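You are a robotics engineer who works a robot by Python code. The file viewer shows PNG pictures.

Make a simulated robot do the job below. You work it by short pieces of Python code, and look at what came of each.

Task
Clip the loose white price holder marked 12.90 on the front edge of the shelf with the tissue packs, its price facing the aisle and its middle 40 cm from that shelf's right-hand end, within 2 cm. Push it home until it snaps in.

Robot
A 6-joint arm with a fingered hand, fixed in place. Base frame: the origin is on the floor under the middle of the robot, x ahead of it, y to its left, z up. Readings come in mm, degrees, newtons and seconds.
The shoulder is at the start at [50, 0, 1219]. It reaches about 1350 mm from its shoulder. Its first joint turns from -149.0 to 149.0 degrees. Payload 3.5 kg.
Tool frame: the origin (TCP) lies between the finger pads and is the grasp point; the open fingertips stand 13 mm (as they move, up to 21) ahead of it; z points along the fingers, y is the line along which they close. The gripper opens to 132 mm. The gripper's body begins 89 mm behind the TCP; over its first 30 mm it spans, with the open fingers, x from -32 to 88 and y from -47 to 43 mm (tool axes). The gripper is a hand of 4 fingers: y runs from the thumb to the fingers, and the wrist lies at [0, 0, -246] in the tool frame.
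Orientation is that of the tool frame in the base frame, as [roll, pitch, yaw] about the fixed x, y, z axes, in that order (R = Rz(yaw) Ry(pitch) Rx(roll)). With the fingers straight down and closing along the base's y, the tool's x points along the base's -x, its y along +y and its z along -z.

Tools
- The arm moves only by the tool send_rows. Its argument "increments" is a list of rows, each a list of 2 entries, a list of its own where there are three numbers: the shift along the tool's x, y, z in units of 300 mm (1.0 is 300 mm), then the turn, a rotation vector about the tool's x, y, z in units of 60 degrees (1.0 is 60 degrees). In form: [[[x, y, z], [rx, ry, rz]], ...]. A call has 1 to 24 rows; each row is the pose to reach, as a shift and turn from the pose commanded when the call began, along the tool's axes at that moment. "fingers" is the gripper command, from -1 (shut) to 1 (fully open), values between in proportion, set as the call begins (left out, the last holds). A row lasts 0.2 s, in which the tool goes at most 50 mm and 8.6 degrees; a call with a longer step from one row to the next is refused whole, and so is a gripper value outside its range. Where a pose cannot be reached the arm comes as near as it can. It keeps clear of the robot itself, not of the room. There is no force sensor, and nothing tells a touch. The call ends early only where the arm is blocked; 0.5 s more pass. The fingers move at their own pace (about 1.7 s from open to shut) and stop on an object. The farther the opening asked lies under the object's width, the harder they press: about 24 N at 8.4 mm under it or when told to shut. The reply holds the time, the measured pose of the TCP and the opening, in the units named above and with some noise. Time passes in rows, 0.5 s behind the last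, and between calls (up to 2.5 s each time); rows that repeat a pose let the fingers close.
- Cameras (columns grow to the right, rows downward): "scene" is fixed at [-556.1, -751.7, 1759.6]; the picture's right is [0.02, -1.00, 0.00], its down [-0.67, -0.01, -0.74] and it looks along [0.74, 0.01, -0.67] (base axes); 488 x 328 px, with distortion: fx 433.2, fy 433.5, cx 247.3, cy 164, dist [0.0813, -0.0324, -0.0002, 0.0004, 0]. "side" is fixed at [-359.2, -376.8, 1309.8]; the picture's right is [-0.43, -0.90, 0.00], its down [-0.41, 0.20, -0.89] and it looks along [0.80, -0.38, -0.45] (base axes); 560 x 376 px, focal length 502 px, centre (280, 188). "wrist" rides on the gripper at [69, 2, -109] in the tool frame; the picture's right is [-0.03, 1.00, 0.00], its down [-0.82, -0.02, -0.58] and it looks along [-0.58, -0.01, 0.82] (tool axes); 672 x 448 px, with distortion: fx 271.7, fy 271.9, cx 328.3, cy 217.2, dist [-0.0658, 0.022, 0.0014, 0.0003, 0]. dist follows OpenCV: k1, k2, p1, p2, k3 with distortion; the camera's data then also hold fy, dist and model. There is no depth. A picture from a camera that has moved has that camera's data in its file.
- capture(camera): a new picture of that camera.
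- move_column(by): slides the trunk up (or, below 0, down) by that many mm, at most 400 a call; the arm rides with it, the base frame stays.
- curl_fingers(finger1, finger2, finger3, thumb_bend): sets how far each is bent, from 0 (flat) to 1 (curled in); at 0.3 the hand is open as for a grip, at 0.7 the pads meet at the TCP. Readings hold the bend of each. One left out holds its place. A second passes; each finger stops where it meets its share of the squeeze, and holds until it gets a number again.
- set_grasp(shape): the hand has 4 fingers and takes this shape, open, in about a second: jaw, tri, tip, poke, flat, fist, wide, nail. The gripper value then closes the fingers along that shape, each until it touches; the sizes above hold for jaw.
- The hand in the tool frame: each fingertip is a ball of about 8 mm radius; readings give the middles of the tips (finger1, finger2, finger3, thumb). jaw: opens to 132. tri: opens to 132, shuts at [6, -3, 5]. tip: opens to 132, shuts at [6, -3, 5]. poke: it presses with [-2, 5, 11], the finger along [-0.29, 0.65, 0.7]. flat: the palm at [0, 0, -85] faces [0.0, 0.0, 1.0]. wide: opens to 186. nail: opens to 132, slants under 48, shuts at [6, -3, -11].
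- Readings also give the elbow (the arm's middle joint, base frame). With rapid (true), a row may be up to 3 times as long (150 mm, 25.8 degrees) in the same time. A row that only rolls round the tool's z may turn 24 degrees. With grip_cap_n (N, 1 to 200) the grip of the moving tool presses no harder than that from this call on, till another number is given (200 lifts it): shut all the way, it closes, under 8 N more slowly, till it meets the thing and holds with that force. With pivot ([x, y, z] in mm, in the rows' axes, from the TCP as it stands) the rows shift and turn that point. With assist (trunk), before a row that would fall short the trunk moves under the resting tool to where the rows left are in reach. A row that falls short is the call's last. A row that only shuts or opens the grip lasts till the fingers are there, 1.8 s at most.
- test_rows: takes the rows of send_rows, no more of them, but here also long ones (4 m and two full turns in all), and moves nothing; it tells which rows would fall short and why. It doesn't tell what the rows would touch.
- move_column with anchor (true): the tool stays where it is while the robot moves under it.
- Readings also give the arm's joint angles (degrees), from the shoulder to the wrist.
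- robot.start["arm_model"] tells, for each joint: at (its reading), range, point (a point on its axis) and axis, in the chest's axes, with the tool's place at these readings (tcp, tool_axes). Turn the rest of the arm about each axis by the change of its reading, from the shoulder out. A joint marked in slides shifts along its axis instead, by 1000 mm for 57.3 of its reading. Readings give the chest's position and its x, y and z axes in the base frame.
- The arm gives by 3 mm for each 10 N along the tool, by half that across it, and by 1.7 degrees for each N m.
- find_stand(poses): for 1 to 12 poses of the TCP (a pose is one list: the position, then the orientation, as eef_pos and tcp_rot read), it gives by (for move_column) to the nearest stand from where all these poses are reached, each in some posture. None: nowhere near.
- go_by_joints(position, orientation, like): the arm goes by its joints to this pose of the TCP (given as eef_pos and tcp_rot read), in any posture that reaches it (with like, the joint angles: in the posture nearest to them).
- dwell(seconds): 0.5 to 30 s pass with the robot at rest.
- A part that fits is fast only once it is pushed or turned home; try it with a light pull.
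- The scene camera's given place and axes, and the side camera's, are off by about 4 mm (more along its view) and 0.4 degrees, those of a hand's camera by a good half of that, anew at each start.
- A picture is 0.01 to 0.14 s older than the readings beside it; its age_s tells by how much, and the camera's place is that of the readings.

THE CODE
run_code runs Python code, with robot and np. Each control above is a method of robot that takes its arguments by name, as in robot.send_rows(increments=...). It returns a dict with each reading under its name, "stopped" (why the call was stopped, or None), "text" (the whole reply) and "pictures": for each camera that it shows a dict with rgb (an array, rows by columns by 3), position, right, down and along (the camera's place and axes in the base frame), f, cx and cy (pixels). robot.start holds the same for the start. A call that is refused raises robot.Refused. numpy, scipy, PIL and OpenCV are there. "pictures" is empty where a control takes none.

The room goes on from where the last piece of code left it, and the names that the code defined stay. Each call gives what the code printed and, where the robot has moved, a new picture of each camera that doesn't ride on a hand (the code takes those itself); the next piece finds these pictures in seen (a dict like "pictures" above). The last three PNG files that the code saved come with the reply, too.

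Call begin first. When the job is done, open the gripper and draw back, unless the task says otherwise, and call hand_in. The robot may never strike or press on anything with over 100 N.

Request:
begin()

```text
The code runs in /workdir/runs/start0.
t: 0.0
eef_pos: [874.2, -397.9, 972.9]
tcp_rot: [-180.0, 0.0, 180.0]
finger_gap: 131.8
shape: jaw
bend: [0.3, 0.3, 0.3, 0.3]
fingertips: [[17.8, 73.6, 5.1], [-18.2, 73.7, 4.7], [-17.8, -74.6, 5.3], [18.1, -74.6, 5.2]]
joint angles: [25.7, 0.0, 9.9, 15.0, 0.0, -90.0, -115.7]
elbow: [789.6, -355.3, 1219.0]
trunk travel left (down, up): [-884.0, 86.0]
chest position: [0.9, -0.9, 1218.2]
chest axes: [[1.0, 0.0, 0.0], [0.0, 1.0, 0.0], [0.0, 0.0, 1.0]]
at 0 s; pictures: scene, side
```

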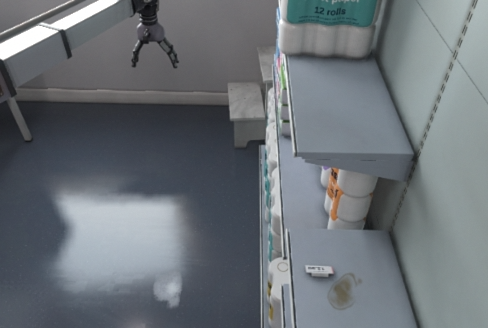

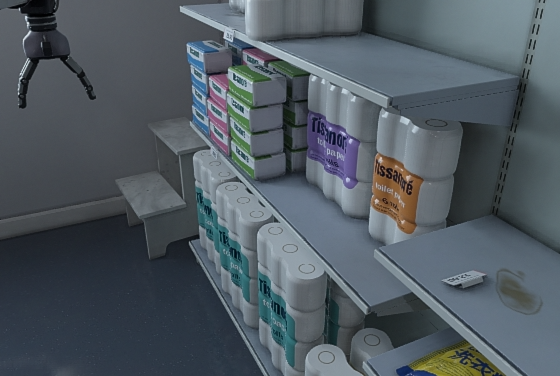

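```python
from PIL import Image
import cv2, json
print(robot.start.keys())
print(robot.start['arm_model'])
def save(p,name,s=2,box=None):
    a=p['rgb'] if isinstance(p,dict) else p
    if box: a=a[box[1]:box[3],box[0]:box[2]]
    Image.fromarray(a).resize((int(a.shape[1]*s),int(a.shape[0]*s)),Image.BICUBIC).save(name)
P=robot.start['pictures']
for k in P: print(k,{a:b for a,b in P[k].items() if a!='rgb'})
save(P['scene'],'a.png',3); save(P['side'],'b.png',3)
w=robot.capture(camera='wrist'); print(w['text'])
save(w['pictures']['wrist'],'c.png',2)
print({a:b for a,b in w['pictures']['wrist'].items() if a!='rgb'})
```

```text
dict_keys(['stopped', 'text', 't', 'eef_pos', 'tcp_rot', 'finger_gap', 'shape', 'bend', 'fingertips', 'joint angles', 'elbow', 'trunk travel left (down, up)', 'chest position', 'chest axes', 'pictures', 'arm_model'])
{'at': [25.7, 0.0, 9.93, 15.01, -0.01, -90.0, -115.7], 'range': [[-147.0, 147.0], [0.0, 0.0], [0.0, 18.0], [0.0, 18.0], [-164.0, 164.0], [-115.0, 115.0], [-172.0, 172.0]], 'point': [[50.0, 0.0, -110.0], [50.0, 0.0, 0.0], [530.6, -231.3, 0.0], [784.6, -353.6, 0.0], [784.6, -353.6, 0.0], [874.7, -396.9, 0.0], [874.7, -396.9, -65.0]], 'axis': [[0.0, 0.0, -1.0], [0.0, 0.0, 0.0], [0.9011, -0.4337, 0.0], [0.9011, -0.4337, 0.0], [0.9011, -0.4337, 0.0], [-0.4337, -0.9011, 0.0001], [-0.0001, -0.0001, -1.0]], 'slides': [False, False, True, True, False, False, False], 'tcp': [874.7, -396.9, -246.4], 'tool_axes': [[-1.0, 0.0, 0.0001], [0.0, 1.0, -0.0001], [-0.0001, -0.0001, -1.0]]}
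scene {'position': array([-556.1, -751.7, 1759.6]), 'right': array([ 0.0159, -0.9999,  0.    ]), 'down': array([-0.6702, -0.0107, -0.7421]), 'along': array([ 0.742 ,  0.0118, -0.6703]), 'f': 433.2, 'cx': 247.3, 'cy': 164.0, 'fy': 433.5, 'dist': array([ 0.0813, -0.0324, -0.0002,  0.0004,  0.    ]), 'model': 'radial', 'age_s': 0.088}
wrist {'position': array([ 806.2, -395.6, 1081.3]), 'right': array([ 2.630e-02,  9.997e-01, -3.000e-04]), 'down': array([ 0.8158, -0.0213,  0.5779]), 'along': array([ 0.5777, -0.0155, -0.8162]), 'f': 271.7, 'cx': 328.3, 'cy': 217.2, 'fy': 271.9, 'dist': array([-0.0658,  0.022 ,  0.0014,  0.0003,  0.    ]), 'model': 'radial', 'age_s': 0.023}
side {'position': array([-359.2, -376.8, 1309.8]), 'right': array([-0.4297, -0.903 ,  0.    ]), 'down': array([-0.4104,  0.1953, -0.8907]), 'along': array([ 0.8043, -0.3828, -0.4545]), 'f': 502.5, 'cx': 280.0, 'cy': 188.0, 'age_s': 0.075}
taken
{'position': array([ 806.2, -395.6, 1081.3]), 'right': array([ 2.630e-02,  9.997e-01, -3.000e-04]), 'down': array([ 0.8158, -0.0213,  0.5779]), 'along': array([ 0.5777, -0.0155, -0.8162]), 'f': 271.7, 'cx': 328.3, 'cy': 217.2, 'fy': 271.9, 'dist': array([-0.0658,  0.022 ,  0.0014,  0.0003,  0.    ]), 'model': 'radial', 'age_s': 0.023}
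at 0 s; pictures: a.png, b.png, c.png
```

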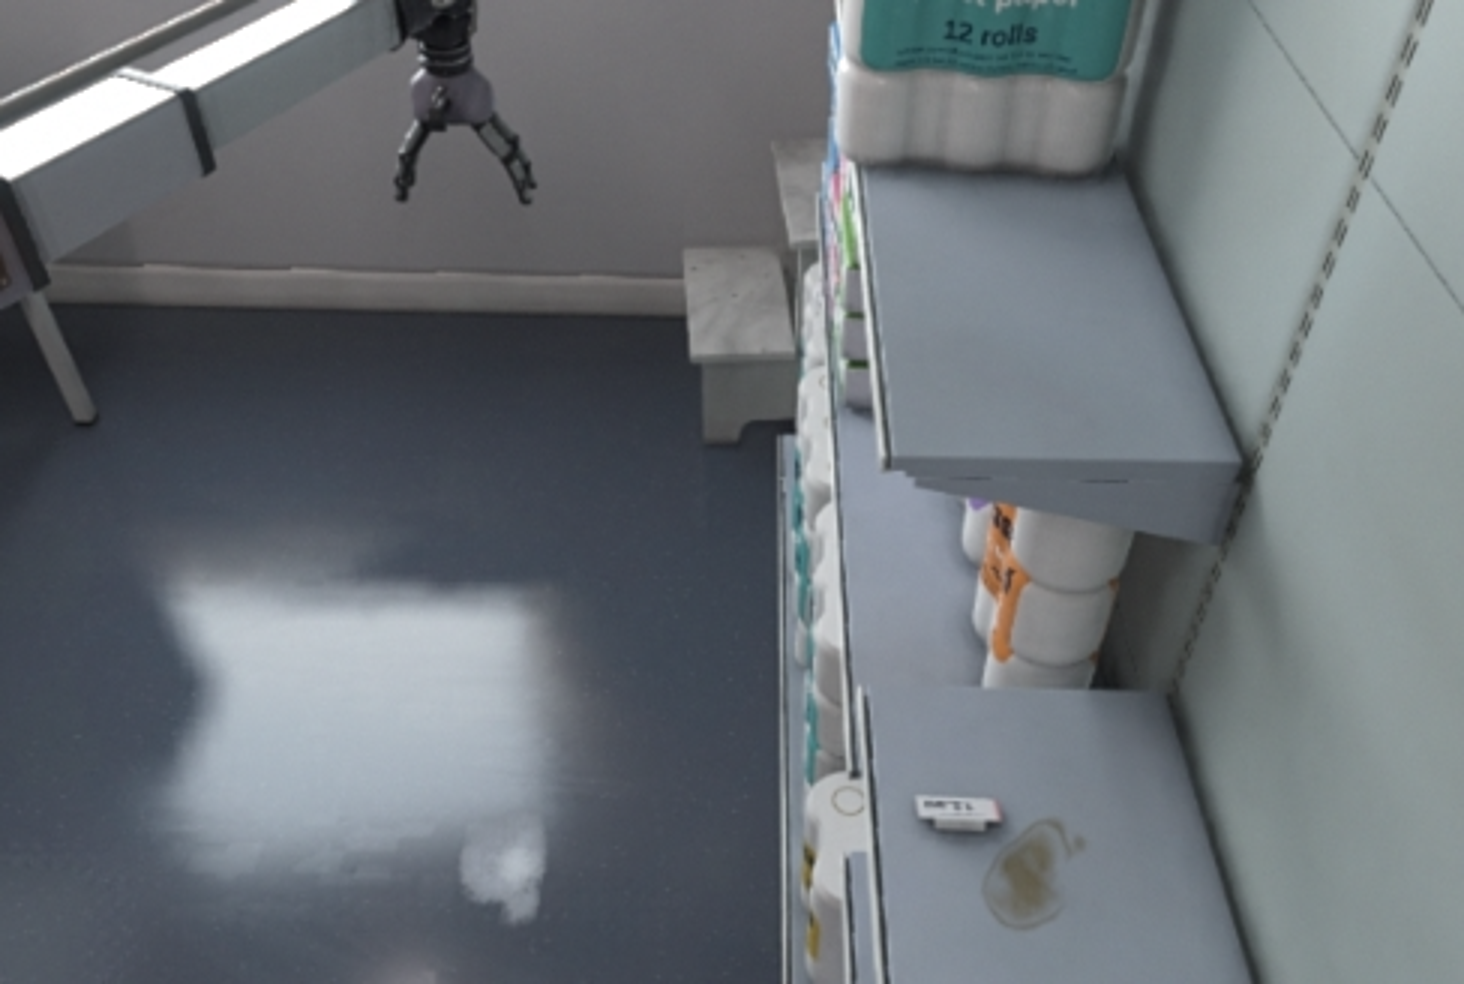

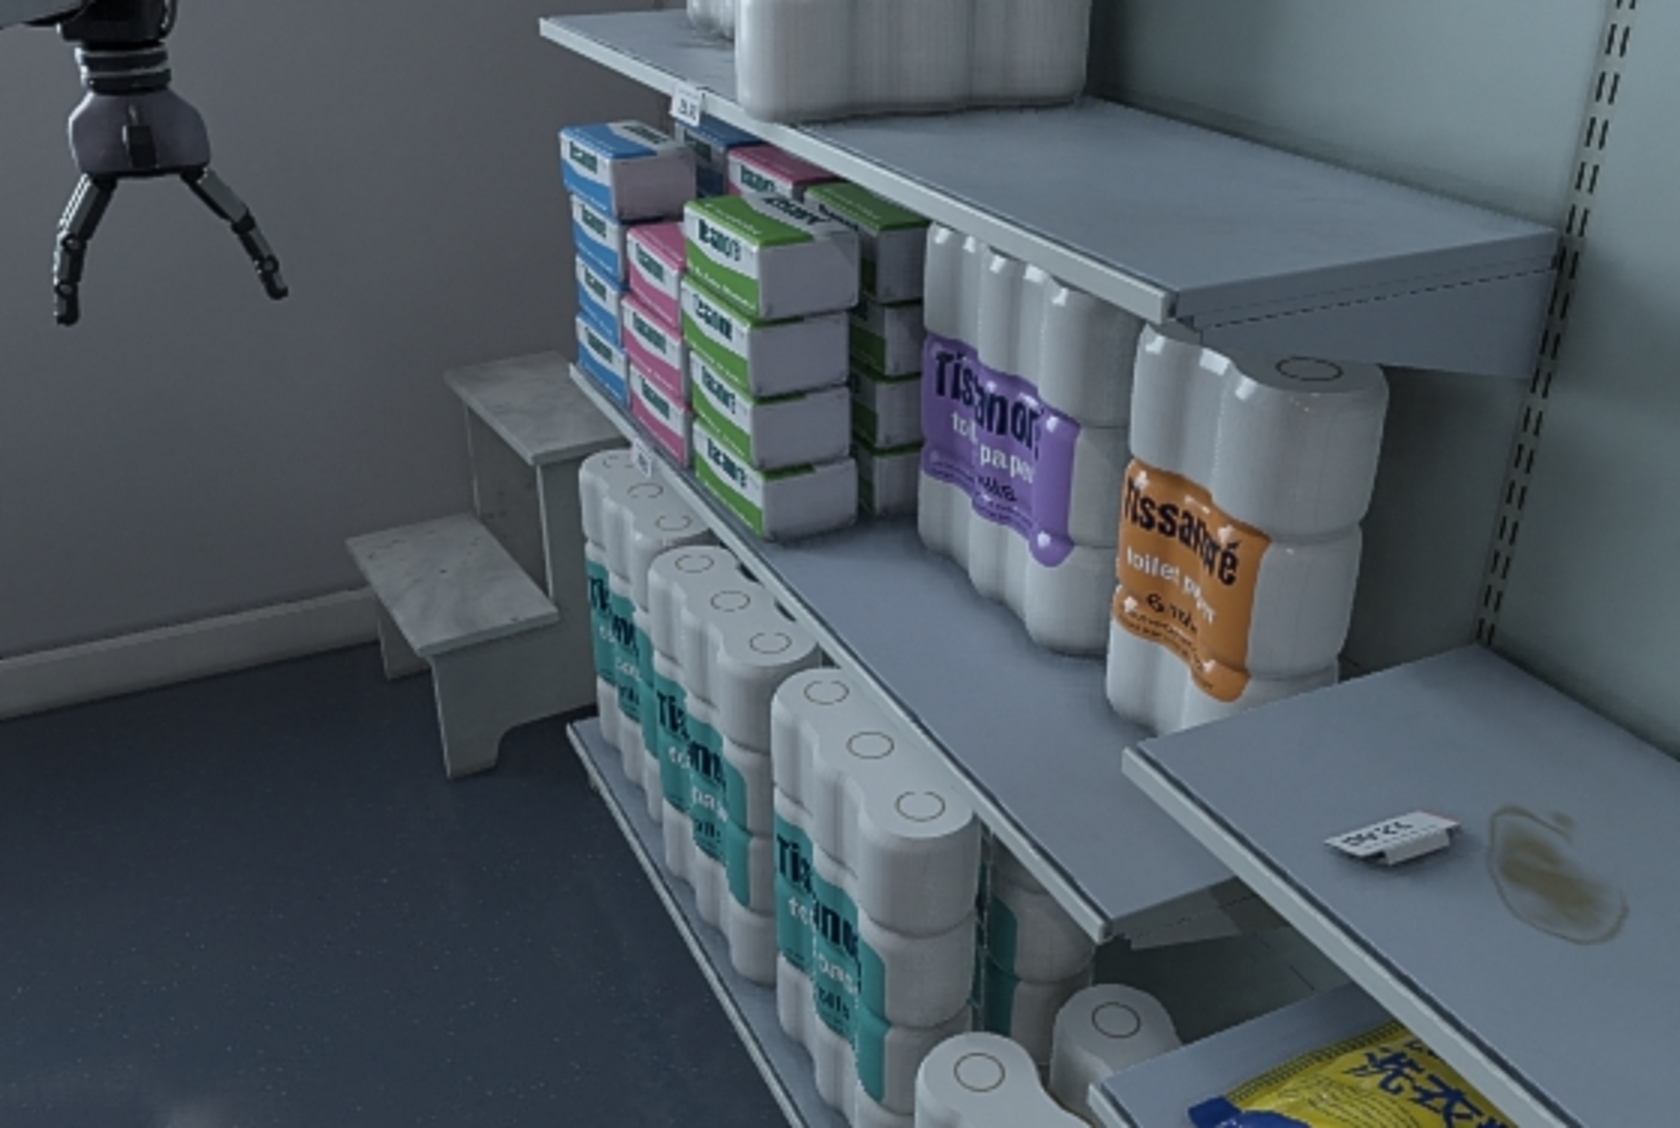

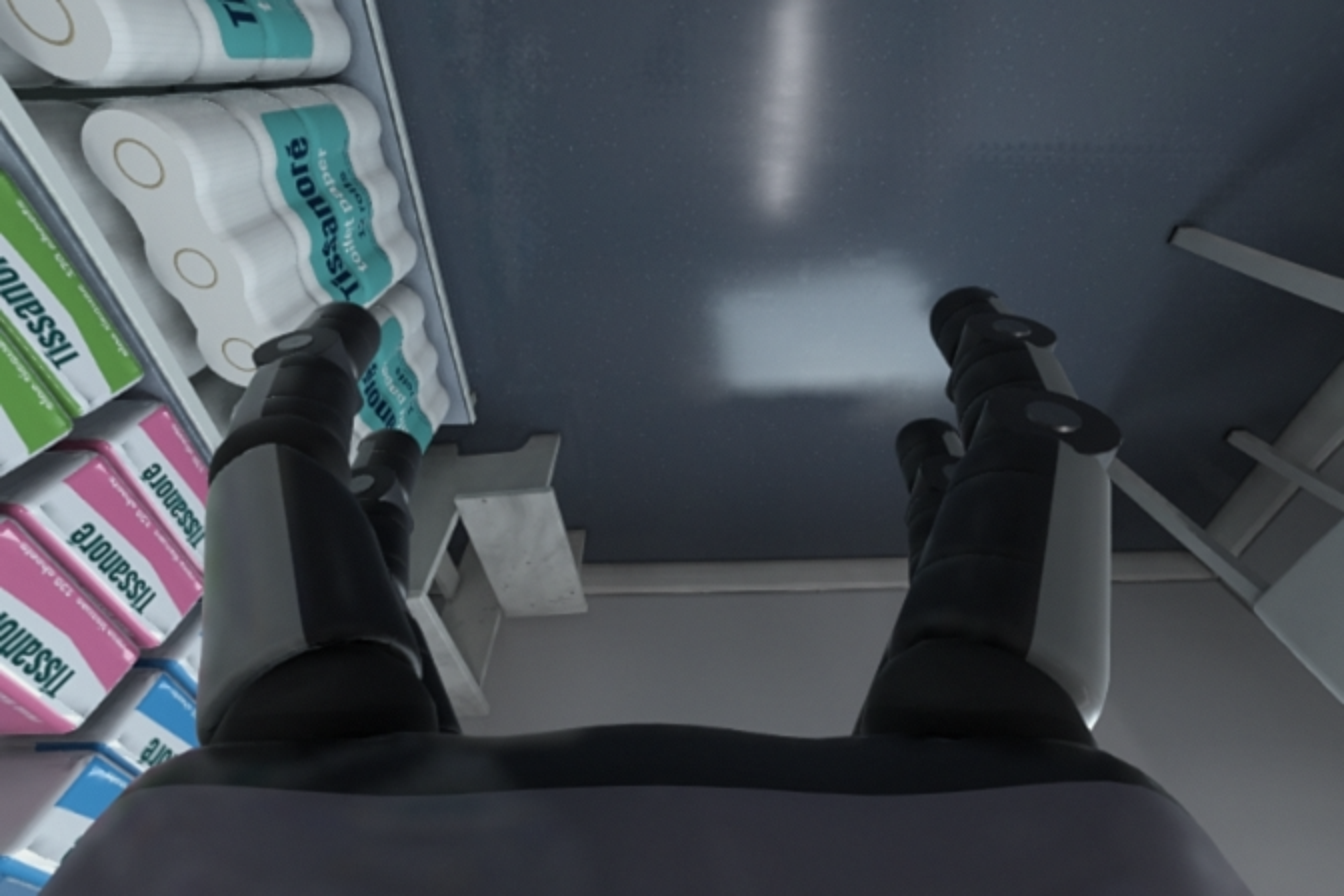

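```python
from scipy.spatial.transform import Rotation as Rot
def K(p): return np.array([[p['f'],0,p['cx']],[0,p.get('fy',p['f']),p['cy']],[0,0,1.]])
def Rc(p):
    M=np.array([p['right'],p['down'],p['along']]).T
    U,_,V=np.linalg.svd(M); return U@V
def ray(p,u,v):
    d=p.get('dist',np.zeros(5))
    x=cv2.undistortPointsIter(np.array([[[u,v]]],float),K(p),np.array(d,float),None,None,(3,100,1e-9))[0,0]
    r=Rc(p)@np.array([x[0],x[1],1]); return np.array(p['position'],float),r/np.linalg.norm(r)
def proj(p,X):
    X=np.atleast_2d(np.array(X,float)); c=(X-p['position'])@Rc(p)
    return cv2.projectPoints(c,np.zeros(3),np.zeros(3),K(p),np.array(p.get('dist',np.zeros(5)),float))[0][:,0]
def tri(obs):
    A=np.zeros((3,3));b=np.zeros(3);rs=[]
    for p,u,v in obs:
        o,d=ray(p,u,v);M=np.eye(3)-np.outer(d,d);A+=M;b+=M@o;rs.append((o,M))
    X=np.linalg.solve(A,b); return X.round(1),[round(float(np.linalg.norm(M@(X-o))),1) for o,M in rs]
def onplane(p,u,v,ax,val):
    o,d=ray(p,u,v); return o+d*(val-o[ax])/d[ax]
S0,D0=P['scene'],P['side']
def t3(a,b): return tri([(S0,(a[0]+.5)/3-.5,(a[1]+.5)/3-.5),(D0,(b[0]+.5)/3-.5,(b[1]+.5)/3-.5)])
print('holder',t3((958,808),(1392,833)))
print('near shelf far front corner',t3((861,688),(1127,750)))
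print('near shelf far back corner',t3((1168,692),(1478,645)))
print('top shelf near front',t3((886,458),(1168,293)))
print('top shelf near back',t3((1241,462),(1555,230)))
print('tissue shelf near front',t3((853,768),(1103,922)))
print('tissue shelf far front',t3((820,195),(572,366)))
print('bottom far front',t3((779,437),(568,724)))
save(S0,'a.png',12,(290,250,350,290)); save(D0,'b.png',12,(430,255,500,300));save(D0,'c.png',8,(180,10,300,180))
```

```text
holder (array([  99.5, -924. ,  813.8]), [4.7, 4.7])
near shelf far front corner (array([ 233.8, -848.5,  807. ]), [4.6, 4.6])
near shelf far back corner (array([  239.2, -1134.4,   803.6]), [5.4, 5.4])
top shelf near front (array([ 244.5, -852.5, 1080.6]), [3.9, 3.9])
top shelf near back (array([  248. , -1133.5,  1079.5]), [6.0, 6.0])
tissue shelf near front (array([ 241.4, -849.2,  672. ]), [4.3, 4.3])
tissue shelf far front (array([1397.1, -845.7,  672.3]), [5.7, 5.7])
bottom far front (array([1358.7, -787.2,  181. ]), [5.5, 5.5])
at 0 s; pictures: a.png, b.png, c.png
```

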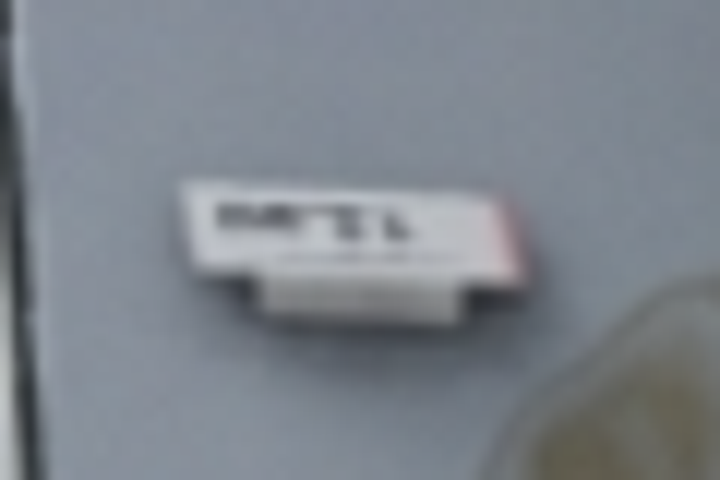

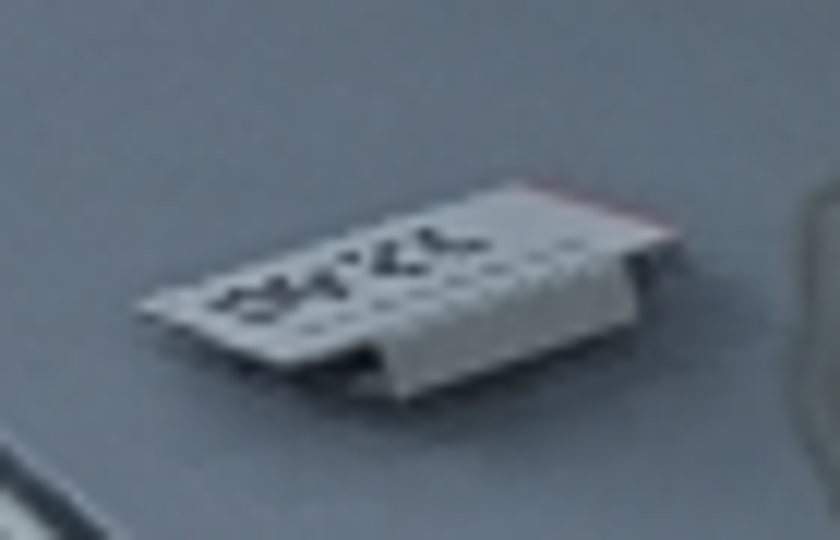

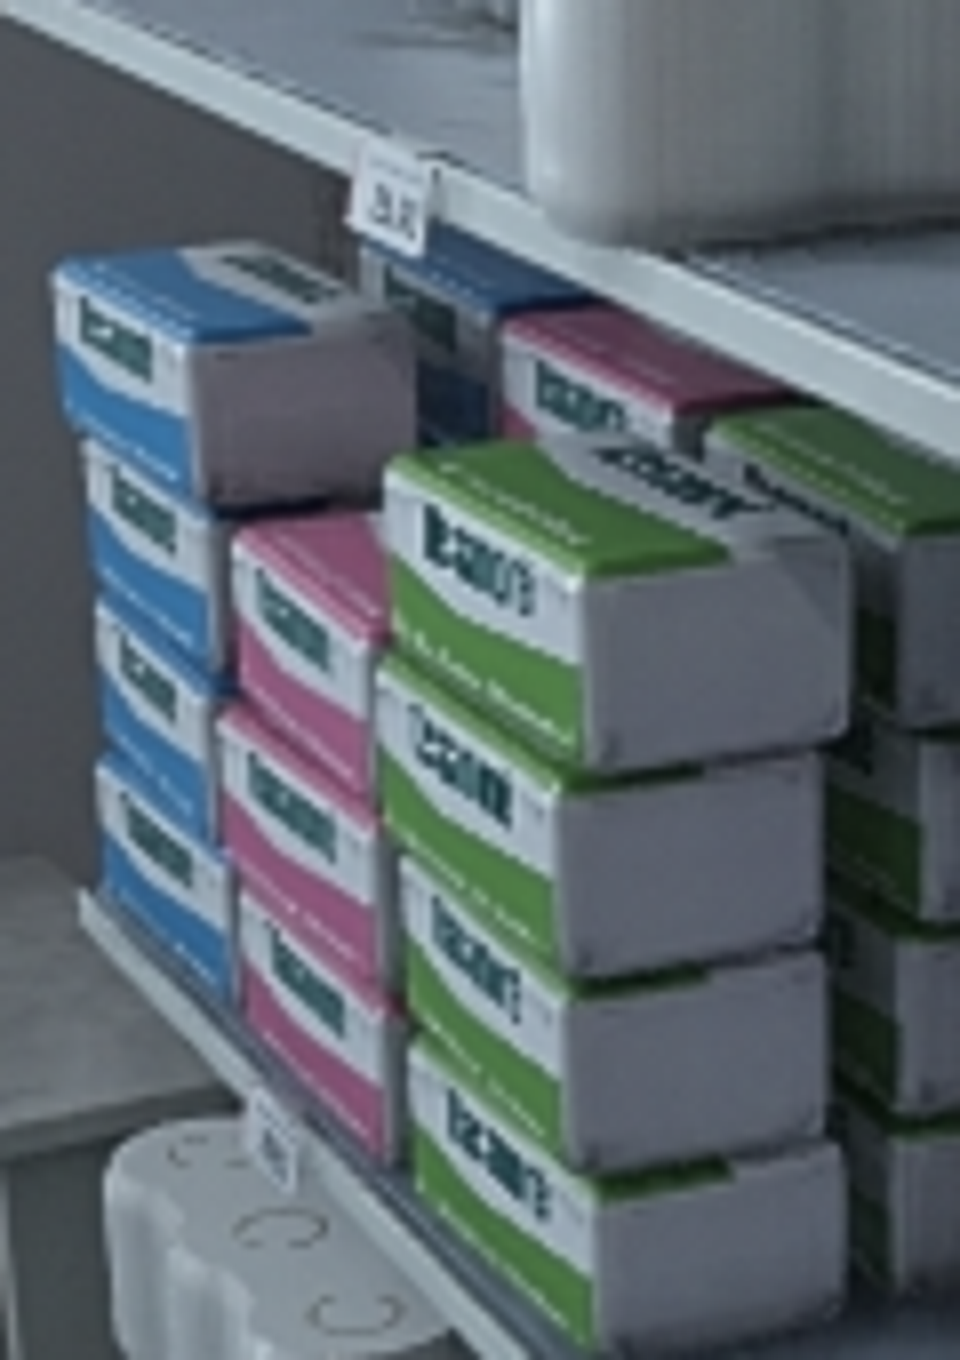

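```python
def RPY(r): return Rot.from_euler('xyz',r,degrees=True).as_matrix()
def toRPY(R): return Rot.from_matrix(R).as_euler('xyz',degrees=True)
def frame(z,x):
    z=np.array(z,float);z/=np.linalg.norm(z);x=np.array(x,float);x-=z*(x@z);x/=np.linalg.norm(x)
    return np.array([x,np.cross(z,x),z]).T
class St: pass
st=St(); st.p=np.array([874.7,-396.9,972.6]); st.R=RPY([180,0,180]); st.last=robot.start
def rows_to(p,R,step=40,ang=7,p0=None,R0=None):
    p0=st.p if p0 is None else p0; R0=st.R if R0 is None else R0
    d=R0.T@(np.array(p,float)-p0); rv=Rot.from_matrix(R0.T@R).as_rotvec(degrees=True)
    n=int(max(1,np.ceil(np.linalg.norm(d)/step),np.ceil(np.linalg.norm(rv)/ang)))
    return [[(d*i/n/300).tolist(),(rv*i/n/60).tolist()] for i in range(1,n+1)]
def show(r):
    print('t',r['t'],'pos',r['eef_pos'],'rot',r['tcp_rot'],'gap',r['finger_gap'],'j',r['joint angles'],'trunk',r['trunk travel left (down, up)'],'stopped',r['stopped'])
def test(p,R):
    rows=rows_to(p,R,100,20); print(robot.test_rows(increments=rows)['text'])
R_down=RPY([180,0,180])
test([500,-500,973],R_down)
test([100,-650,973],R_down)
test([874,-397,900],R_down)
test([874,-397,700],R_down)
```

```text
every row is in reach
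fingertips at the last pose, as now bent (base frame): [[482.0, -426.0, 968.0], [518.0, -426.0, 968.0], [518.0, -574.0, 968.0], [482.0, -574.0, 968.0]]
would fall short: row 8, 9 (row 8: the arm can't take that pose from this posture; short by 34.0 mm and 0.0 degrees; no clear posture reaches the last pose from here; with assist the robot looks for a place from which the rows are in reach)
fingertips at the last pose, as now bent (base frame): [[82.0, -576.0, 968.0], [118.0, -576.0, 968.0], [118.0, -724.0, 968.0], [82.0, -724.0, 968.0]]
would fall short: row 1 (row 1: the arm can't take that pose from this posture; short by 72.0 mm and 0.0 degrees; no clear posture reaches the last pose from here; with assist the robot looks for a place from which the rows are in reach)
fingertips at the last pose, as now bent (base frame): [[856.0, -323.0, 895.0], [892.0, -323.0, 895.0], [892.0, -471.0, 895.0], [856.0, -471.0, 895.0]]
would fall short: row 1, 2, 3 (row 1: the arm can't take that pose from this posture; short by 90.0 mm and 0.0 degrees; no clear posture reaches the last pose from here; with assist the robot looks for a place from which the rows are in reach)
fingertips at the last pose, as now bent (base frame): [[856.0, -323.0, 695.0], [892.0, -323.0, 695.0], [892.0, -471.0, 695.0], [856.0, -471.0, 695.0]]
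at 0 s; pictures: scene, side
```

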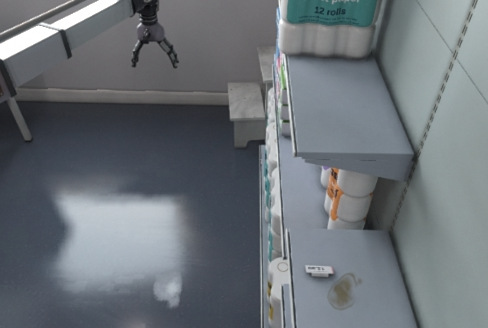

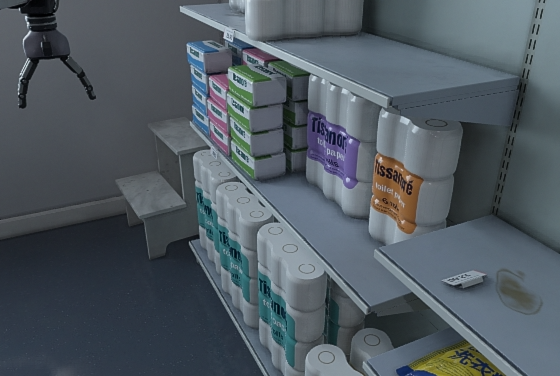

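```python
L=246.4
def rv(ax,deg): return Rot.from_rotvec(np.array(ax,float)*np.radians(deg)).as_matrix()
R00=frame([1,0,0],[0,1,0])
def FKR(j1,j5,j6,j7): return rv([0,0,-1],j1)@rv([1,0,0],j5)@rv([0,-1,0],j6)@R00@rv([0,0,1],j7)
print(FKR(25.7,0,-90,-115.7).round(3))
SH=np.array([50.,0])
def FK(q,wz):
    j1,r,j5,j6,j7=q; R=FKR(j1,j5,j6,j7); w=np.array([SH[0]+r*np.cos(np.radians(j1)),-r*np.sin(np.radians(j1)),wz]); return w+L*R[:,2],R
def IK(p,R):
    w=np.array(p,float)-L*R[:,2]; d=w[:2]-SH; j1=np.degrees(np.arctan2(-d[1],d[0])); r=np.linalg.norm(d)
    M=rv([0,0,1],j1)@R; z=M[:,2]; out=[]
    for s in (-1,1):
        j6=s*np.degrees(np.arccos(np.clip(z[0],-1,1))); j5=np.degrees(np.arctan2(-z[1]*s,z[2]*s))
        N=FKR(j1,j5,j6,0).T@R; j7=np.degrees(np.arctan2(N[1,0],N[0,0]))
        ok=abs(j5)<163 and abs(j6)<114 and abs(j7)<171 and 481<r<1107
        out.append((np.array([j1,r,j5,j6,j7]).round(2),ok))
    return w[2],out
print(IK(st.p,st.R))
st.q=np.array([25.7,915.2,0,-90,-115.7]); st.wz=1219.0
def send(poses,**kw):
    # poses: list of (p,R) in base frame
    for i in range(0,len(poses),24):
        ch=poses[i:i+24]
        rows=[[(st.R.T@(p-st.p)/300).tolist(),(Rot.from_matrix(st.R.T@R).as_rotvec(degrees=True)/60).tolist()] for p,R in ch]
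        r=robot.send_rows(increments=rows,**kw); st.last=r
        st.p,st.R=ch[-1]
        e=np.array(r['eef_pos'])-st.p; ea=np.degrees(Rot.from_matrix(st.R.T@RPY(r['tcp_rot'])).magnitude())
        if r['stopped'] or np.linalg.norm(e)>6 or ea>3:
            print('!!',r['text']); raise RuntimeError('off target')
    show(r); print('  err',e.round(1),round(ea,2)); return r
def jmove(q,step=35,ang=6.5,**kw):
    q=np.array(q,float)
    for n in range(1,200):
        ps=[FK(st.q+(q-st.q)*i/n,st.wz) for i in range(n+1)]
        if all(np.linalg.norm(a[0]-b[0])<=step and np.degrees(Rot.from_matrix(a[1].T@b[1]).magnitude())<=ang for a,b in zip(ps,ps[1:])): break
    r=send(ps[1:],**kw); st.q=q; return r
def col(dz):
    r=robot.move_column(by=float(dz)); st.wz+=dz; st.p=st.p+[0,0,dz]; st.last=r; show(r); print('  err',(np.array(r['eef_pos'])-st.p).round(1)); return r
caps={}
def cap(name,s=2,cam='wrist',box=None):
    r=robot.capture(camera=cam); p=r['pictures'][cam]; p['tp']=st.p.copy(); p['tR']=st.R.copy(); caps[name]=p; save(p,name+'.png',s,box); return p
jmove([55,750,0,-90,-90])
jmove([86,700,0,-90,-90])
cap('v1')
```

```text
[[-1. -0.  0.]
 [-0.  1. -0.]
 [-0. -0. -1.]]
(np.float64(1219.0), [(array([  25.7 ,  915.24,    0.  ,  -90.  , -115.7 ]), np.True_), (array([  25.7 ,  915.24, -180.  ,   90.  ,   64.3 ]), np.False_)])
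t 3.5 pos [478.8, -615.1, 971.9] rot [-179.8, -0.2, 125.2] gap 131.8 j [55.0, 0.0, 5.5, 10.0, -0.1, -90.1, -90.1] trunk [-884.0, 86.0] stopped None
  err [-1.4 -0.7 -0.7] 0.35
t 6.4 pos [99.4, -698.2, 972.7] rot [179.7, 0.0, 93.8] gap 131.8 j [86.1, 0.0, 4.3, 8.3, 0.3, -90.0, -89.9] trunk [-884.0, 86.0] stopped None
  err [0.6 0.1 0.1] 0.36
at 6 s; pictures: scene, side, v1.png
```

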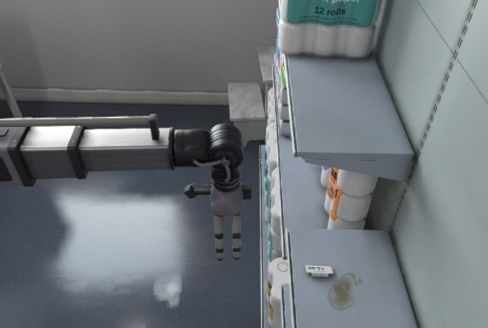

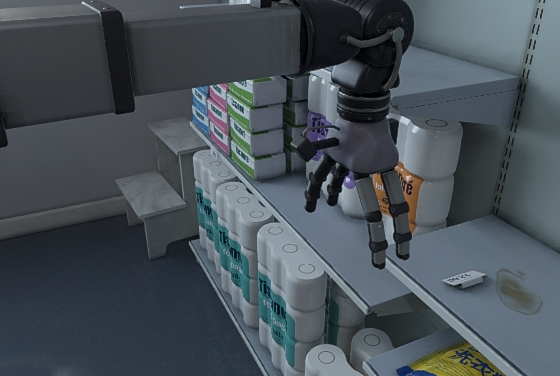

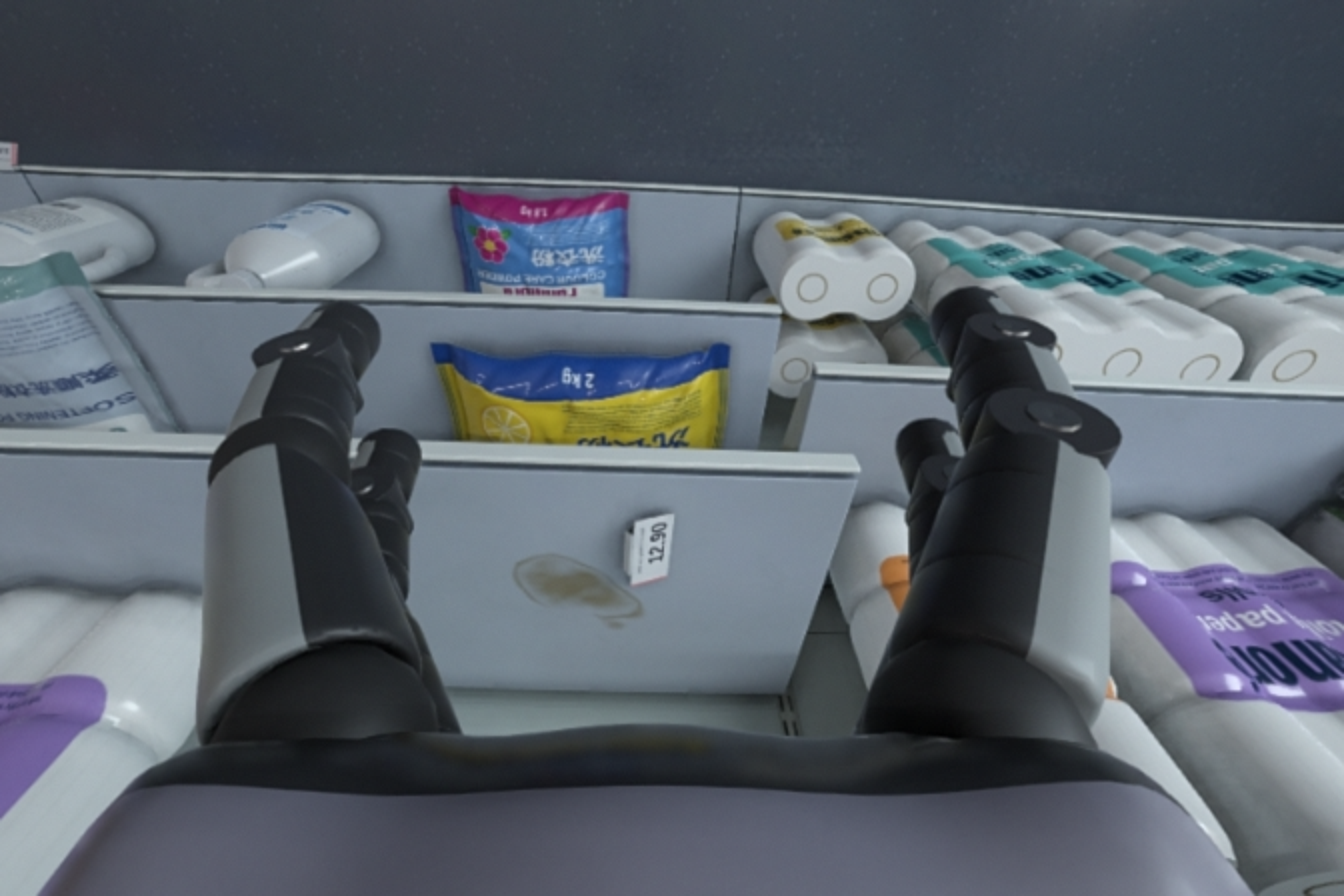

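```python
jmove([86.5,860,0,-90,-90]); col(-90)
p=cap('v2',3,box=(160,80,500,380))
jmove([86.5,945,0,-90,-90])
p=cap('v3',3,box=(160,20,500,320))
```

```text
t 7.9 pos [101.5, -858.5, 973.2] rot [179.8, -0.1, 93.3] gap 131.8 j [86.6, 0.0, 9.0, 12.9, 0.2, -90.3, -90.0] trunk [-884.0, 86.0] stopped None
  err [-1.  -0.1  0.6] 0.3
t 9.5 pos [100.9, -858.1, 883.0] rot [179.7, -0.2, 93.4] gap 131.8 j [86.6, 0.0, 9.0, 12.8, 0.2, -90.2, -90.0] trunk [-794.0, 176.0] stopped None
  err [-1.6  0.3  0.4]
t 10.5 pos [107.8, -943.9, 882.5] rot [179.7, -0.3, 93.4] gap 131.8 j [86.6, 0.0, 11.5, 15.2, 0.2, -90.3, -89.9] trunk [-794.0, 176.0] stopped None
  err [ 0.1 -0.7 -0.1] 0.44
at 10 s; pictures: scene, side, v2.png, v3.png
```

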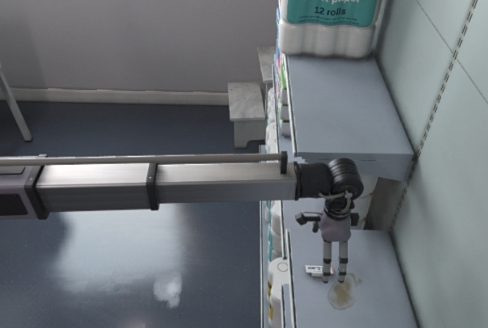

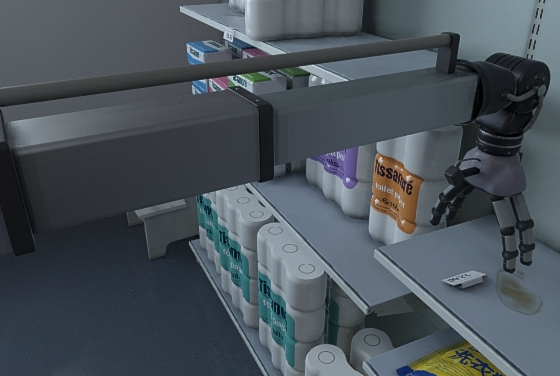

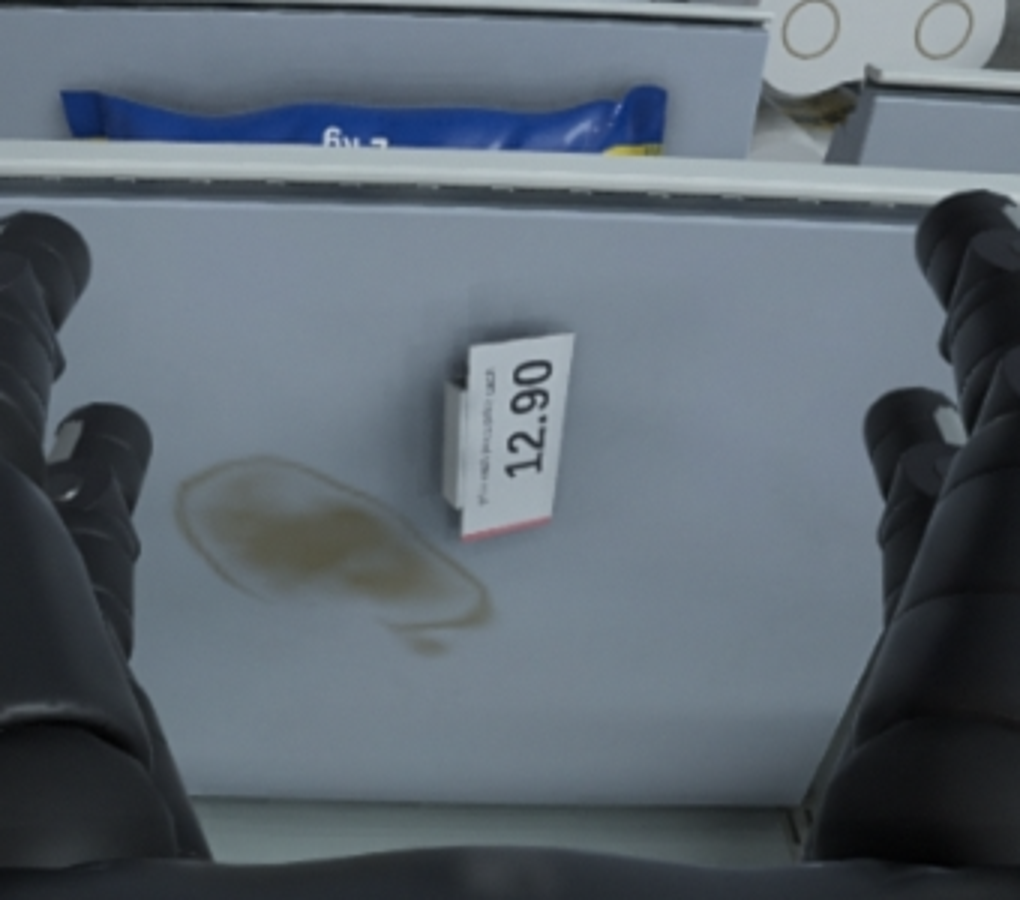

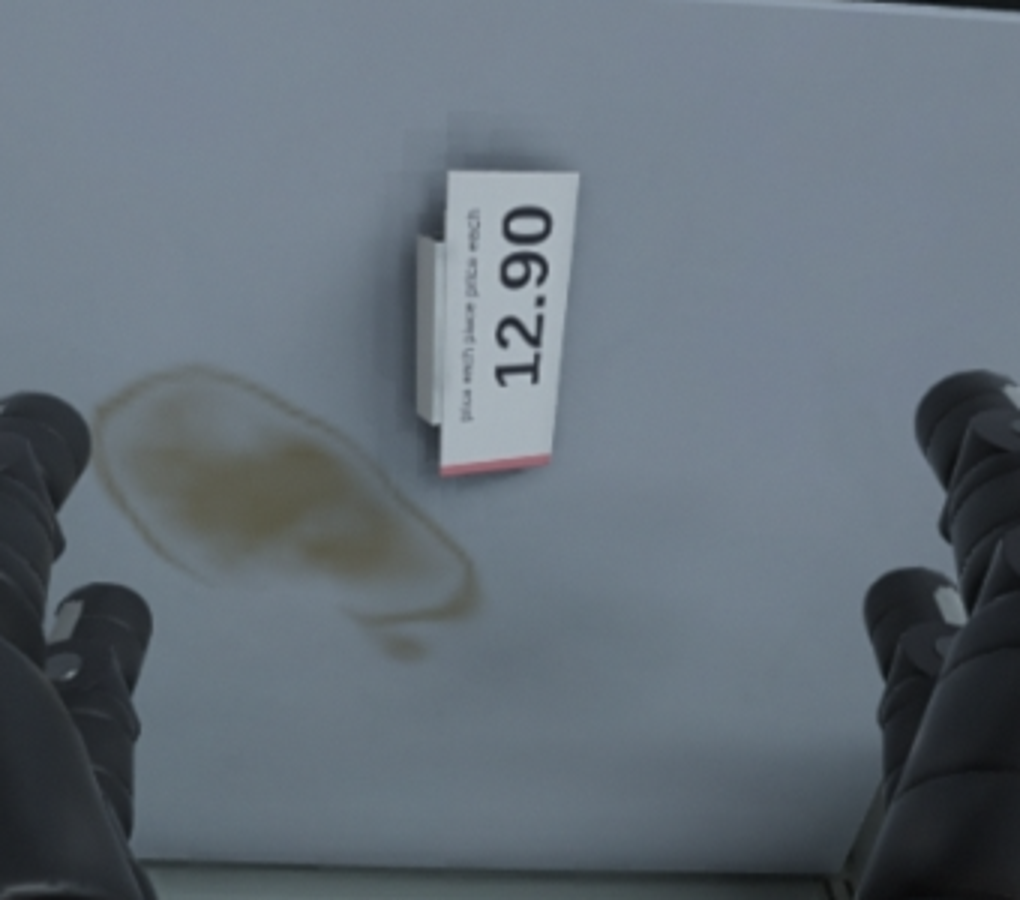

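```python
def px(name,u,v,s,box=(0,0)): return (caps[name],box[0]+(u+.5)/s-.5,box[1]+(v+.5)/s-.5)
b2=(160,80);b3=(160,20)
C={}
for n,a,b in [('TR',(470,346),(448,170)),('BR',(575,333),(580,173)),('BL',(551,522),(551,465)),('TL',(462,541),(441,476)),('clipR',(446,383),(418,235)),('clipL',(444,497),(417,414))]:
    C[n]=tri([px('v2',*a,3,b2),px('v3',*b,3,b3)]); print(n,C[n])
jmove([86.5,760,0,-90,-90])
jmove([86.5,600,0,-35,-90])
print(st.p)
cap('v4')
```

```text
TR (array([  94.1, -900.1,  809.1]), [0.5, 0.5])
BR (array([ 122.2, -901. ,  799.2]), [0.4, 0.4])
BL (array([ 120.4, -971.9,  797.8]), [0.5, 0.5])
TL (array([  92.1, -970.6,  808.7]), [0.5, 0.5])
clipR (array([  87.5, -913.6,  806.4]), [0.4, 0.4])
clipL (array([  86.3, -955.4,  805.6]), [0.3, 0.3])
t 12.1 pos [96.2, -758.8, 882.4] rot [179.8, 0.0, 93.4] gap 131.8 j [86.6, 0.0, 6.3, 9.8, 0.2, -90.0, -89.9] trunk [-794.0, 176.0] stopped None
  err [-0.2 -0.2 -0.2] 0.22
t 14.3 pos [97.6, -799.7, 988.6] rot [-179.9, 55.0, 93.6] gap 131.8 j [86.6, 0.0, 1.7, 5.1, 0.0, -35.0, -90.1] trunk [-794.0, 176.0] stopped None
  err [-1.4  0.6  0.9] 0.06
[  98.95110378 -800.34347223  987.67076608]
at 14 s; pictures: scene, side, v4.png
```

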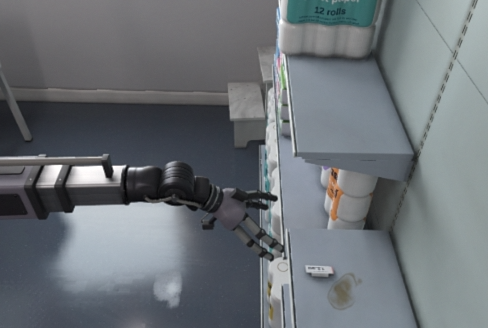

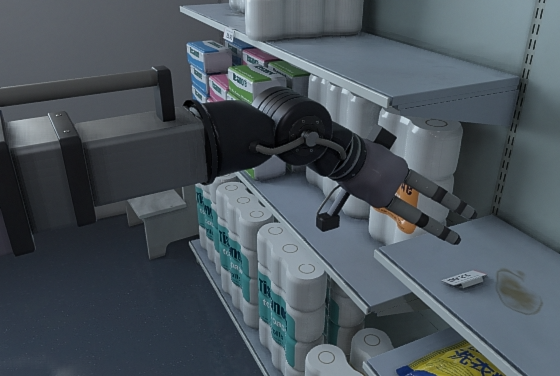

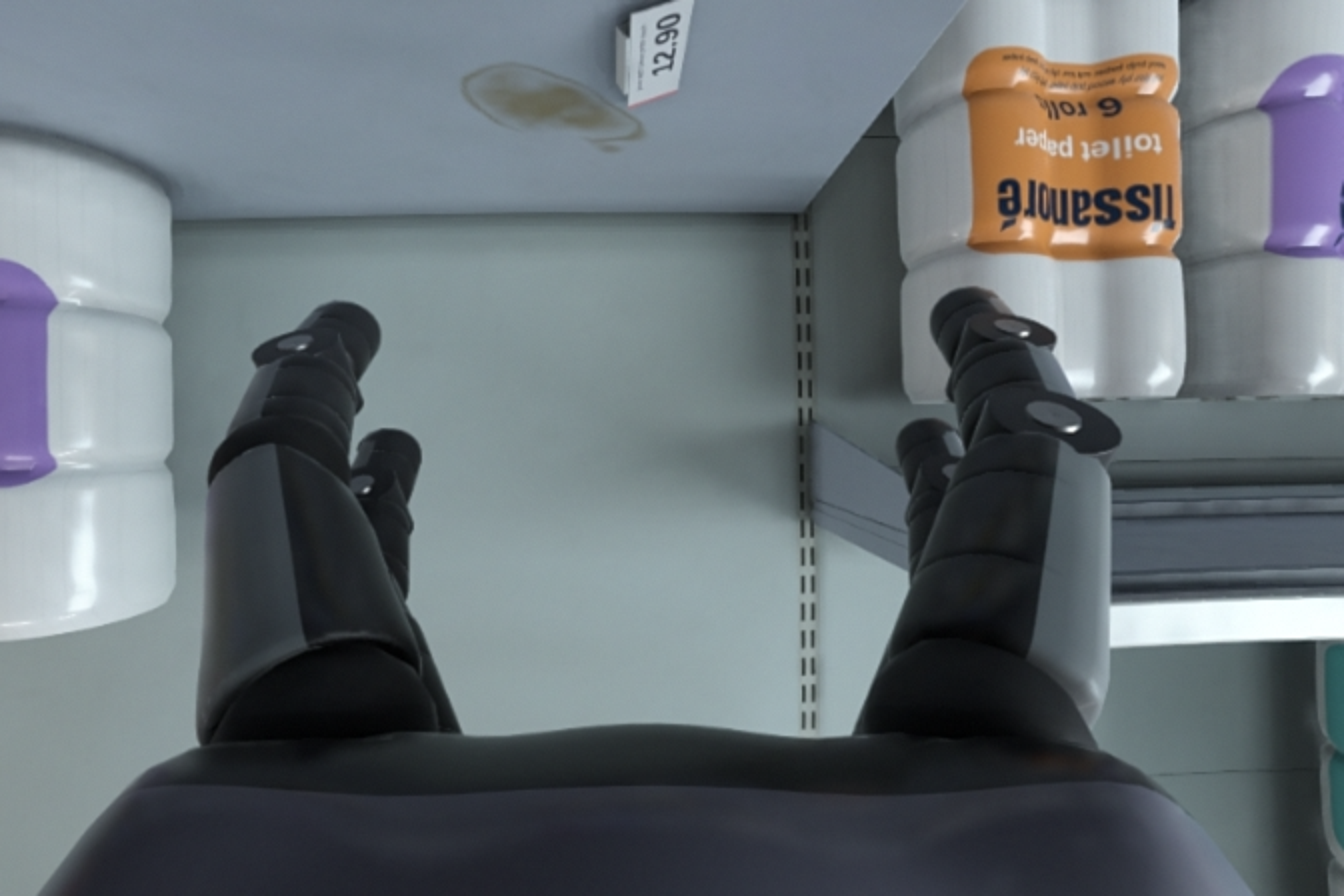

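```python
print('spot',tri([px('v2',430,648,3,b2),px('v3',405,651,3,b3),px('v1',617,624,2),px('v4',608,147,2)]))
print('corner back',tri([px('v2',797,808,3,b2),px('v3',843,874,3,b3),px('v1',785,696,2),px('v4',800,211,2)]))
print('corner front',tri([px('v1',860,470,2),px('side',0,0,1) if 0 else (D0,1127/3-.33,750/3-.33)]))
col(-135)
jmove([86.5,700,0,-35,-90])
p=cap('v5',2)
```

```text
spot (array([   79.4, -1037.5,   795.7]), [0.9, 0.7, 3.2, 2.0])
corner back (array([  245.4, -1143.1,   798.6]), [2.1, 1.9, 1.4, 1.0])
corner front (array([ 239.8, -848.4,  807.2]), [0.7, 0.7])
t 16.4 pos [96.7, -798.8, 852.9] rot [-179.7, 54.9, 93.6] gap 131.8 j [86.6, 0.0, 1.7, 5.1, 0.0, -35.1, -90.1] trunk [-659.0, 311.0] stopped None
  err [-2.3  1.5  0.2]
t 17.5 pos [102.7, -898.0, 852.7] rot [-179.7, 54.9, 93.6] gap 131.8 j [86.6, 0.0, 4.6, 7.9, 0.0, -35.1, -90.1] trunk [-659.0, 311.0] stopped None
  err [-2.4  2.2  0. ] 0.25
at 18 s; pictures: scene, side, v5.png
```

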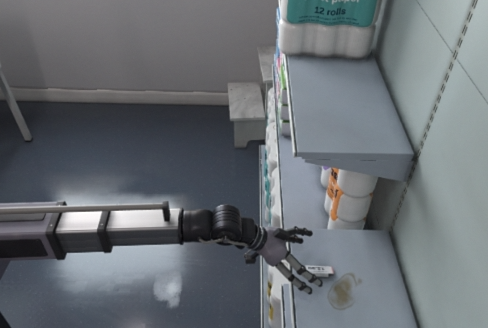

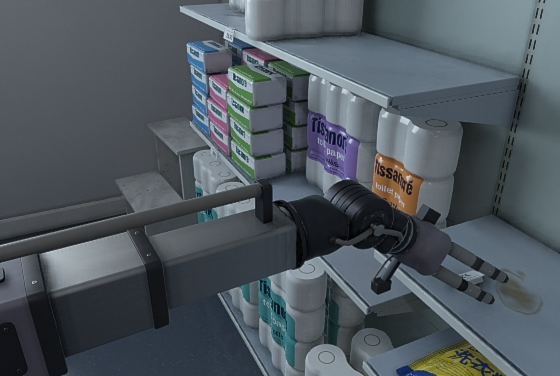

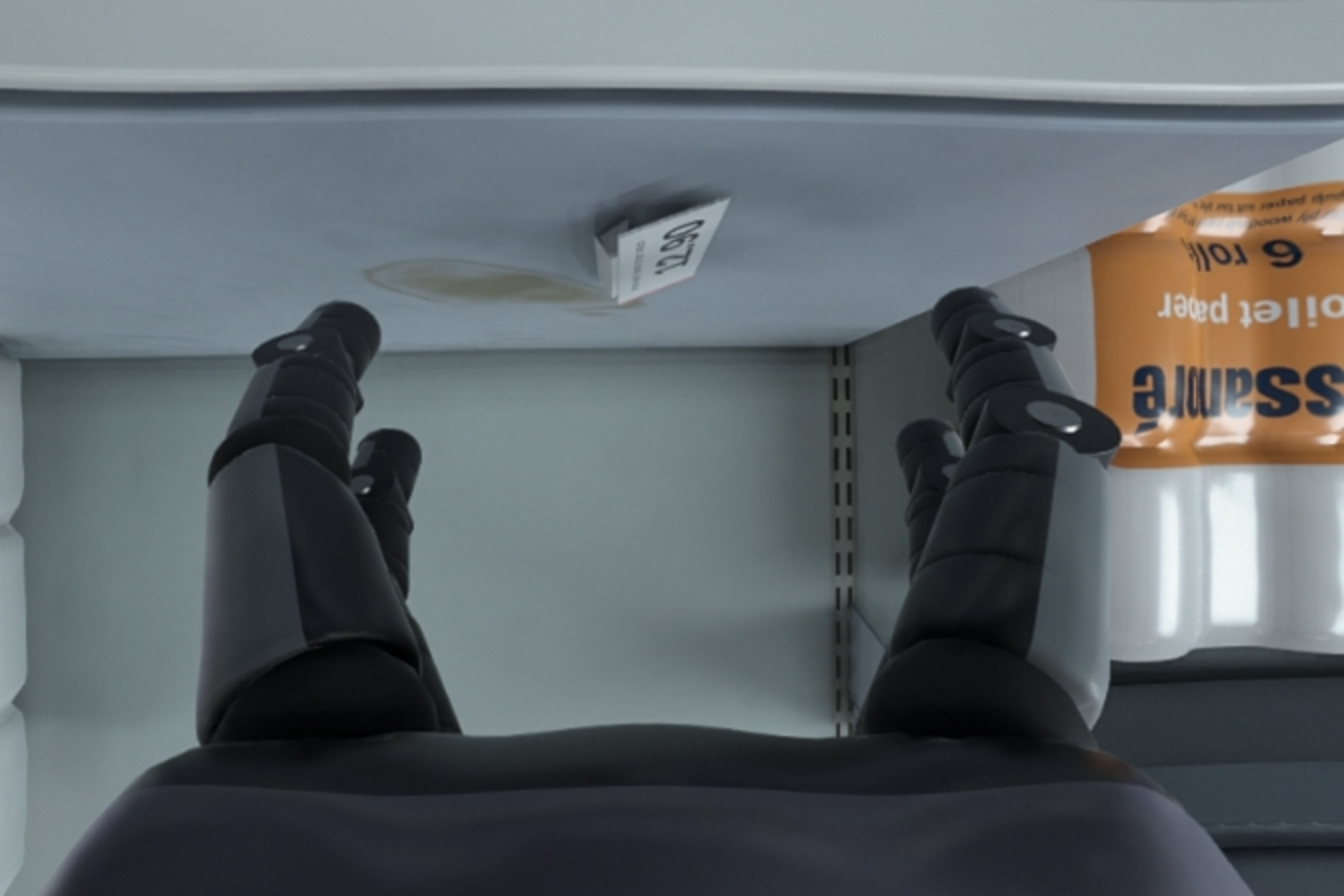

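```python
jmove([87,690,0,-22,-90]); print(st.p)
col(836-st.p[2])
jmove([87,705,0,-22,-90]); print(st.p)
p=cap('v6',2)
def stack(n=4,cam='wrist'):
    ps=[robot.capture(camera=cam)['pictures'][cam] for i in range(n)]
    p=dict(ps[0]); p['rgb']=np.mean([q['rgb'].astype(float) for q in ps],0).round().astype(np.uint8)
    for k in ('position','right','down','along'): p[k]=np.mean([q[k] for q in ps],0)
    p['tp']=st.p.copy(); p['tR']=st.R.copy()
    return p
caps['v6']=stack()
c=proj(caps['v6'],[100,-905,803])[0]; print(c)
def zoom(p,name,c,w=60,h=45,s=10,flip=False,gain=None):
    b=(int(c[0]-w),int(c[1]-h),int(c[0]+w),int(c[1]+h)); b=(max(b[0],0),max(b[1],0),b[2],b[3])
    a=p['rgb']
    if gain: a=(255*(a/255.)**gain).astype(np.uint8)
    save(a,name,s,b); print(name,'box',b,'s',s); return b
zoom(caps['v6'],'z.png',c,gain=0.7)
```

```text
t 18.5 pos [96.3, -914.5, 901.4] rot [-179.6, 67.9, 93.3] gap 131.8 j [87.0, 0.0, 4.3, 7.6, -0.1, -22.1, -90.0] trunk [-659.0, 311.0] stopped None
  err [-1.8  2.7 -0.3] 0.19
[  98.06838302 -917.19938686  901.69693538]
t 19.8 pos [96.2, -915.8, 836.4] rot [-179.6, 67.8, 93.4] gap 131.8 j [87.1, 0.0, 4.3, 7.6, 0.0, -22.2, -90.2] trunk [-593.0, 377.0] stopped None
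  err [-1.9  1.4  0.4]
t 20.4 pos [99.1, -931.1, 835.0] rot [-179.6, 67.7, 93.3] gap 131.8 j [87.0, 0.0, 4.8, 8.0, -0.2, -22.3, -89.9] trunk [-593.0, 377.0] stopped None
  err [ 0.2  1.1 -1. ] 0.34
[  98.85342237 -932.17882988  836.        ]
[332.94016117 127.35010778]
z.png box (272, 82, 392, 172) s 10
at 20 s; pictures: scene, side, v6.png, z.png
```

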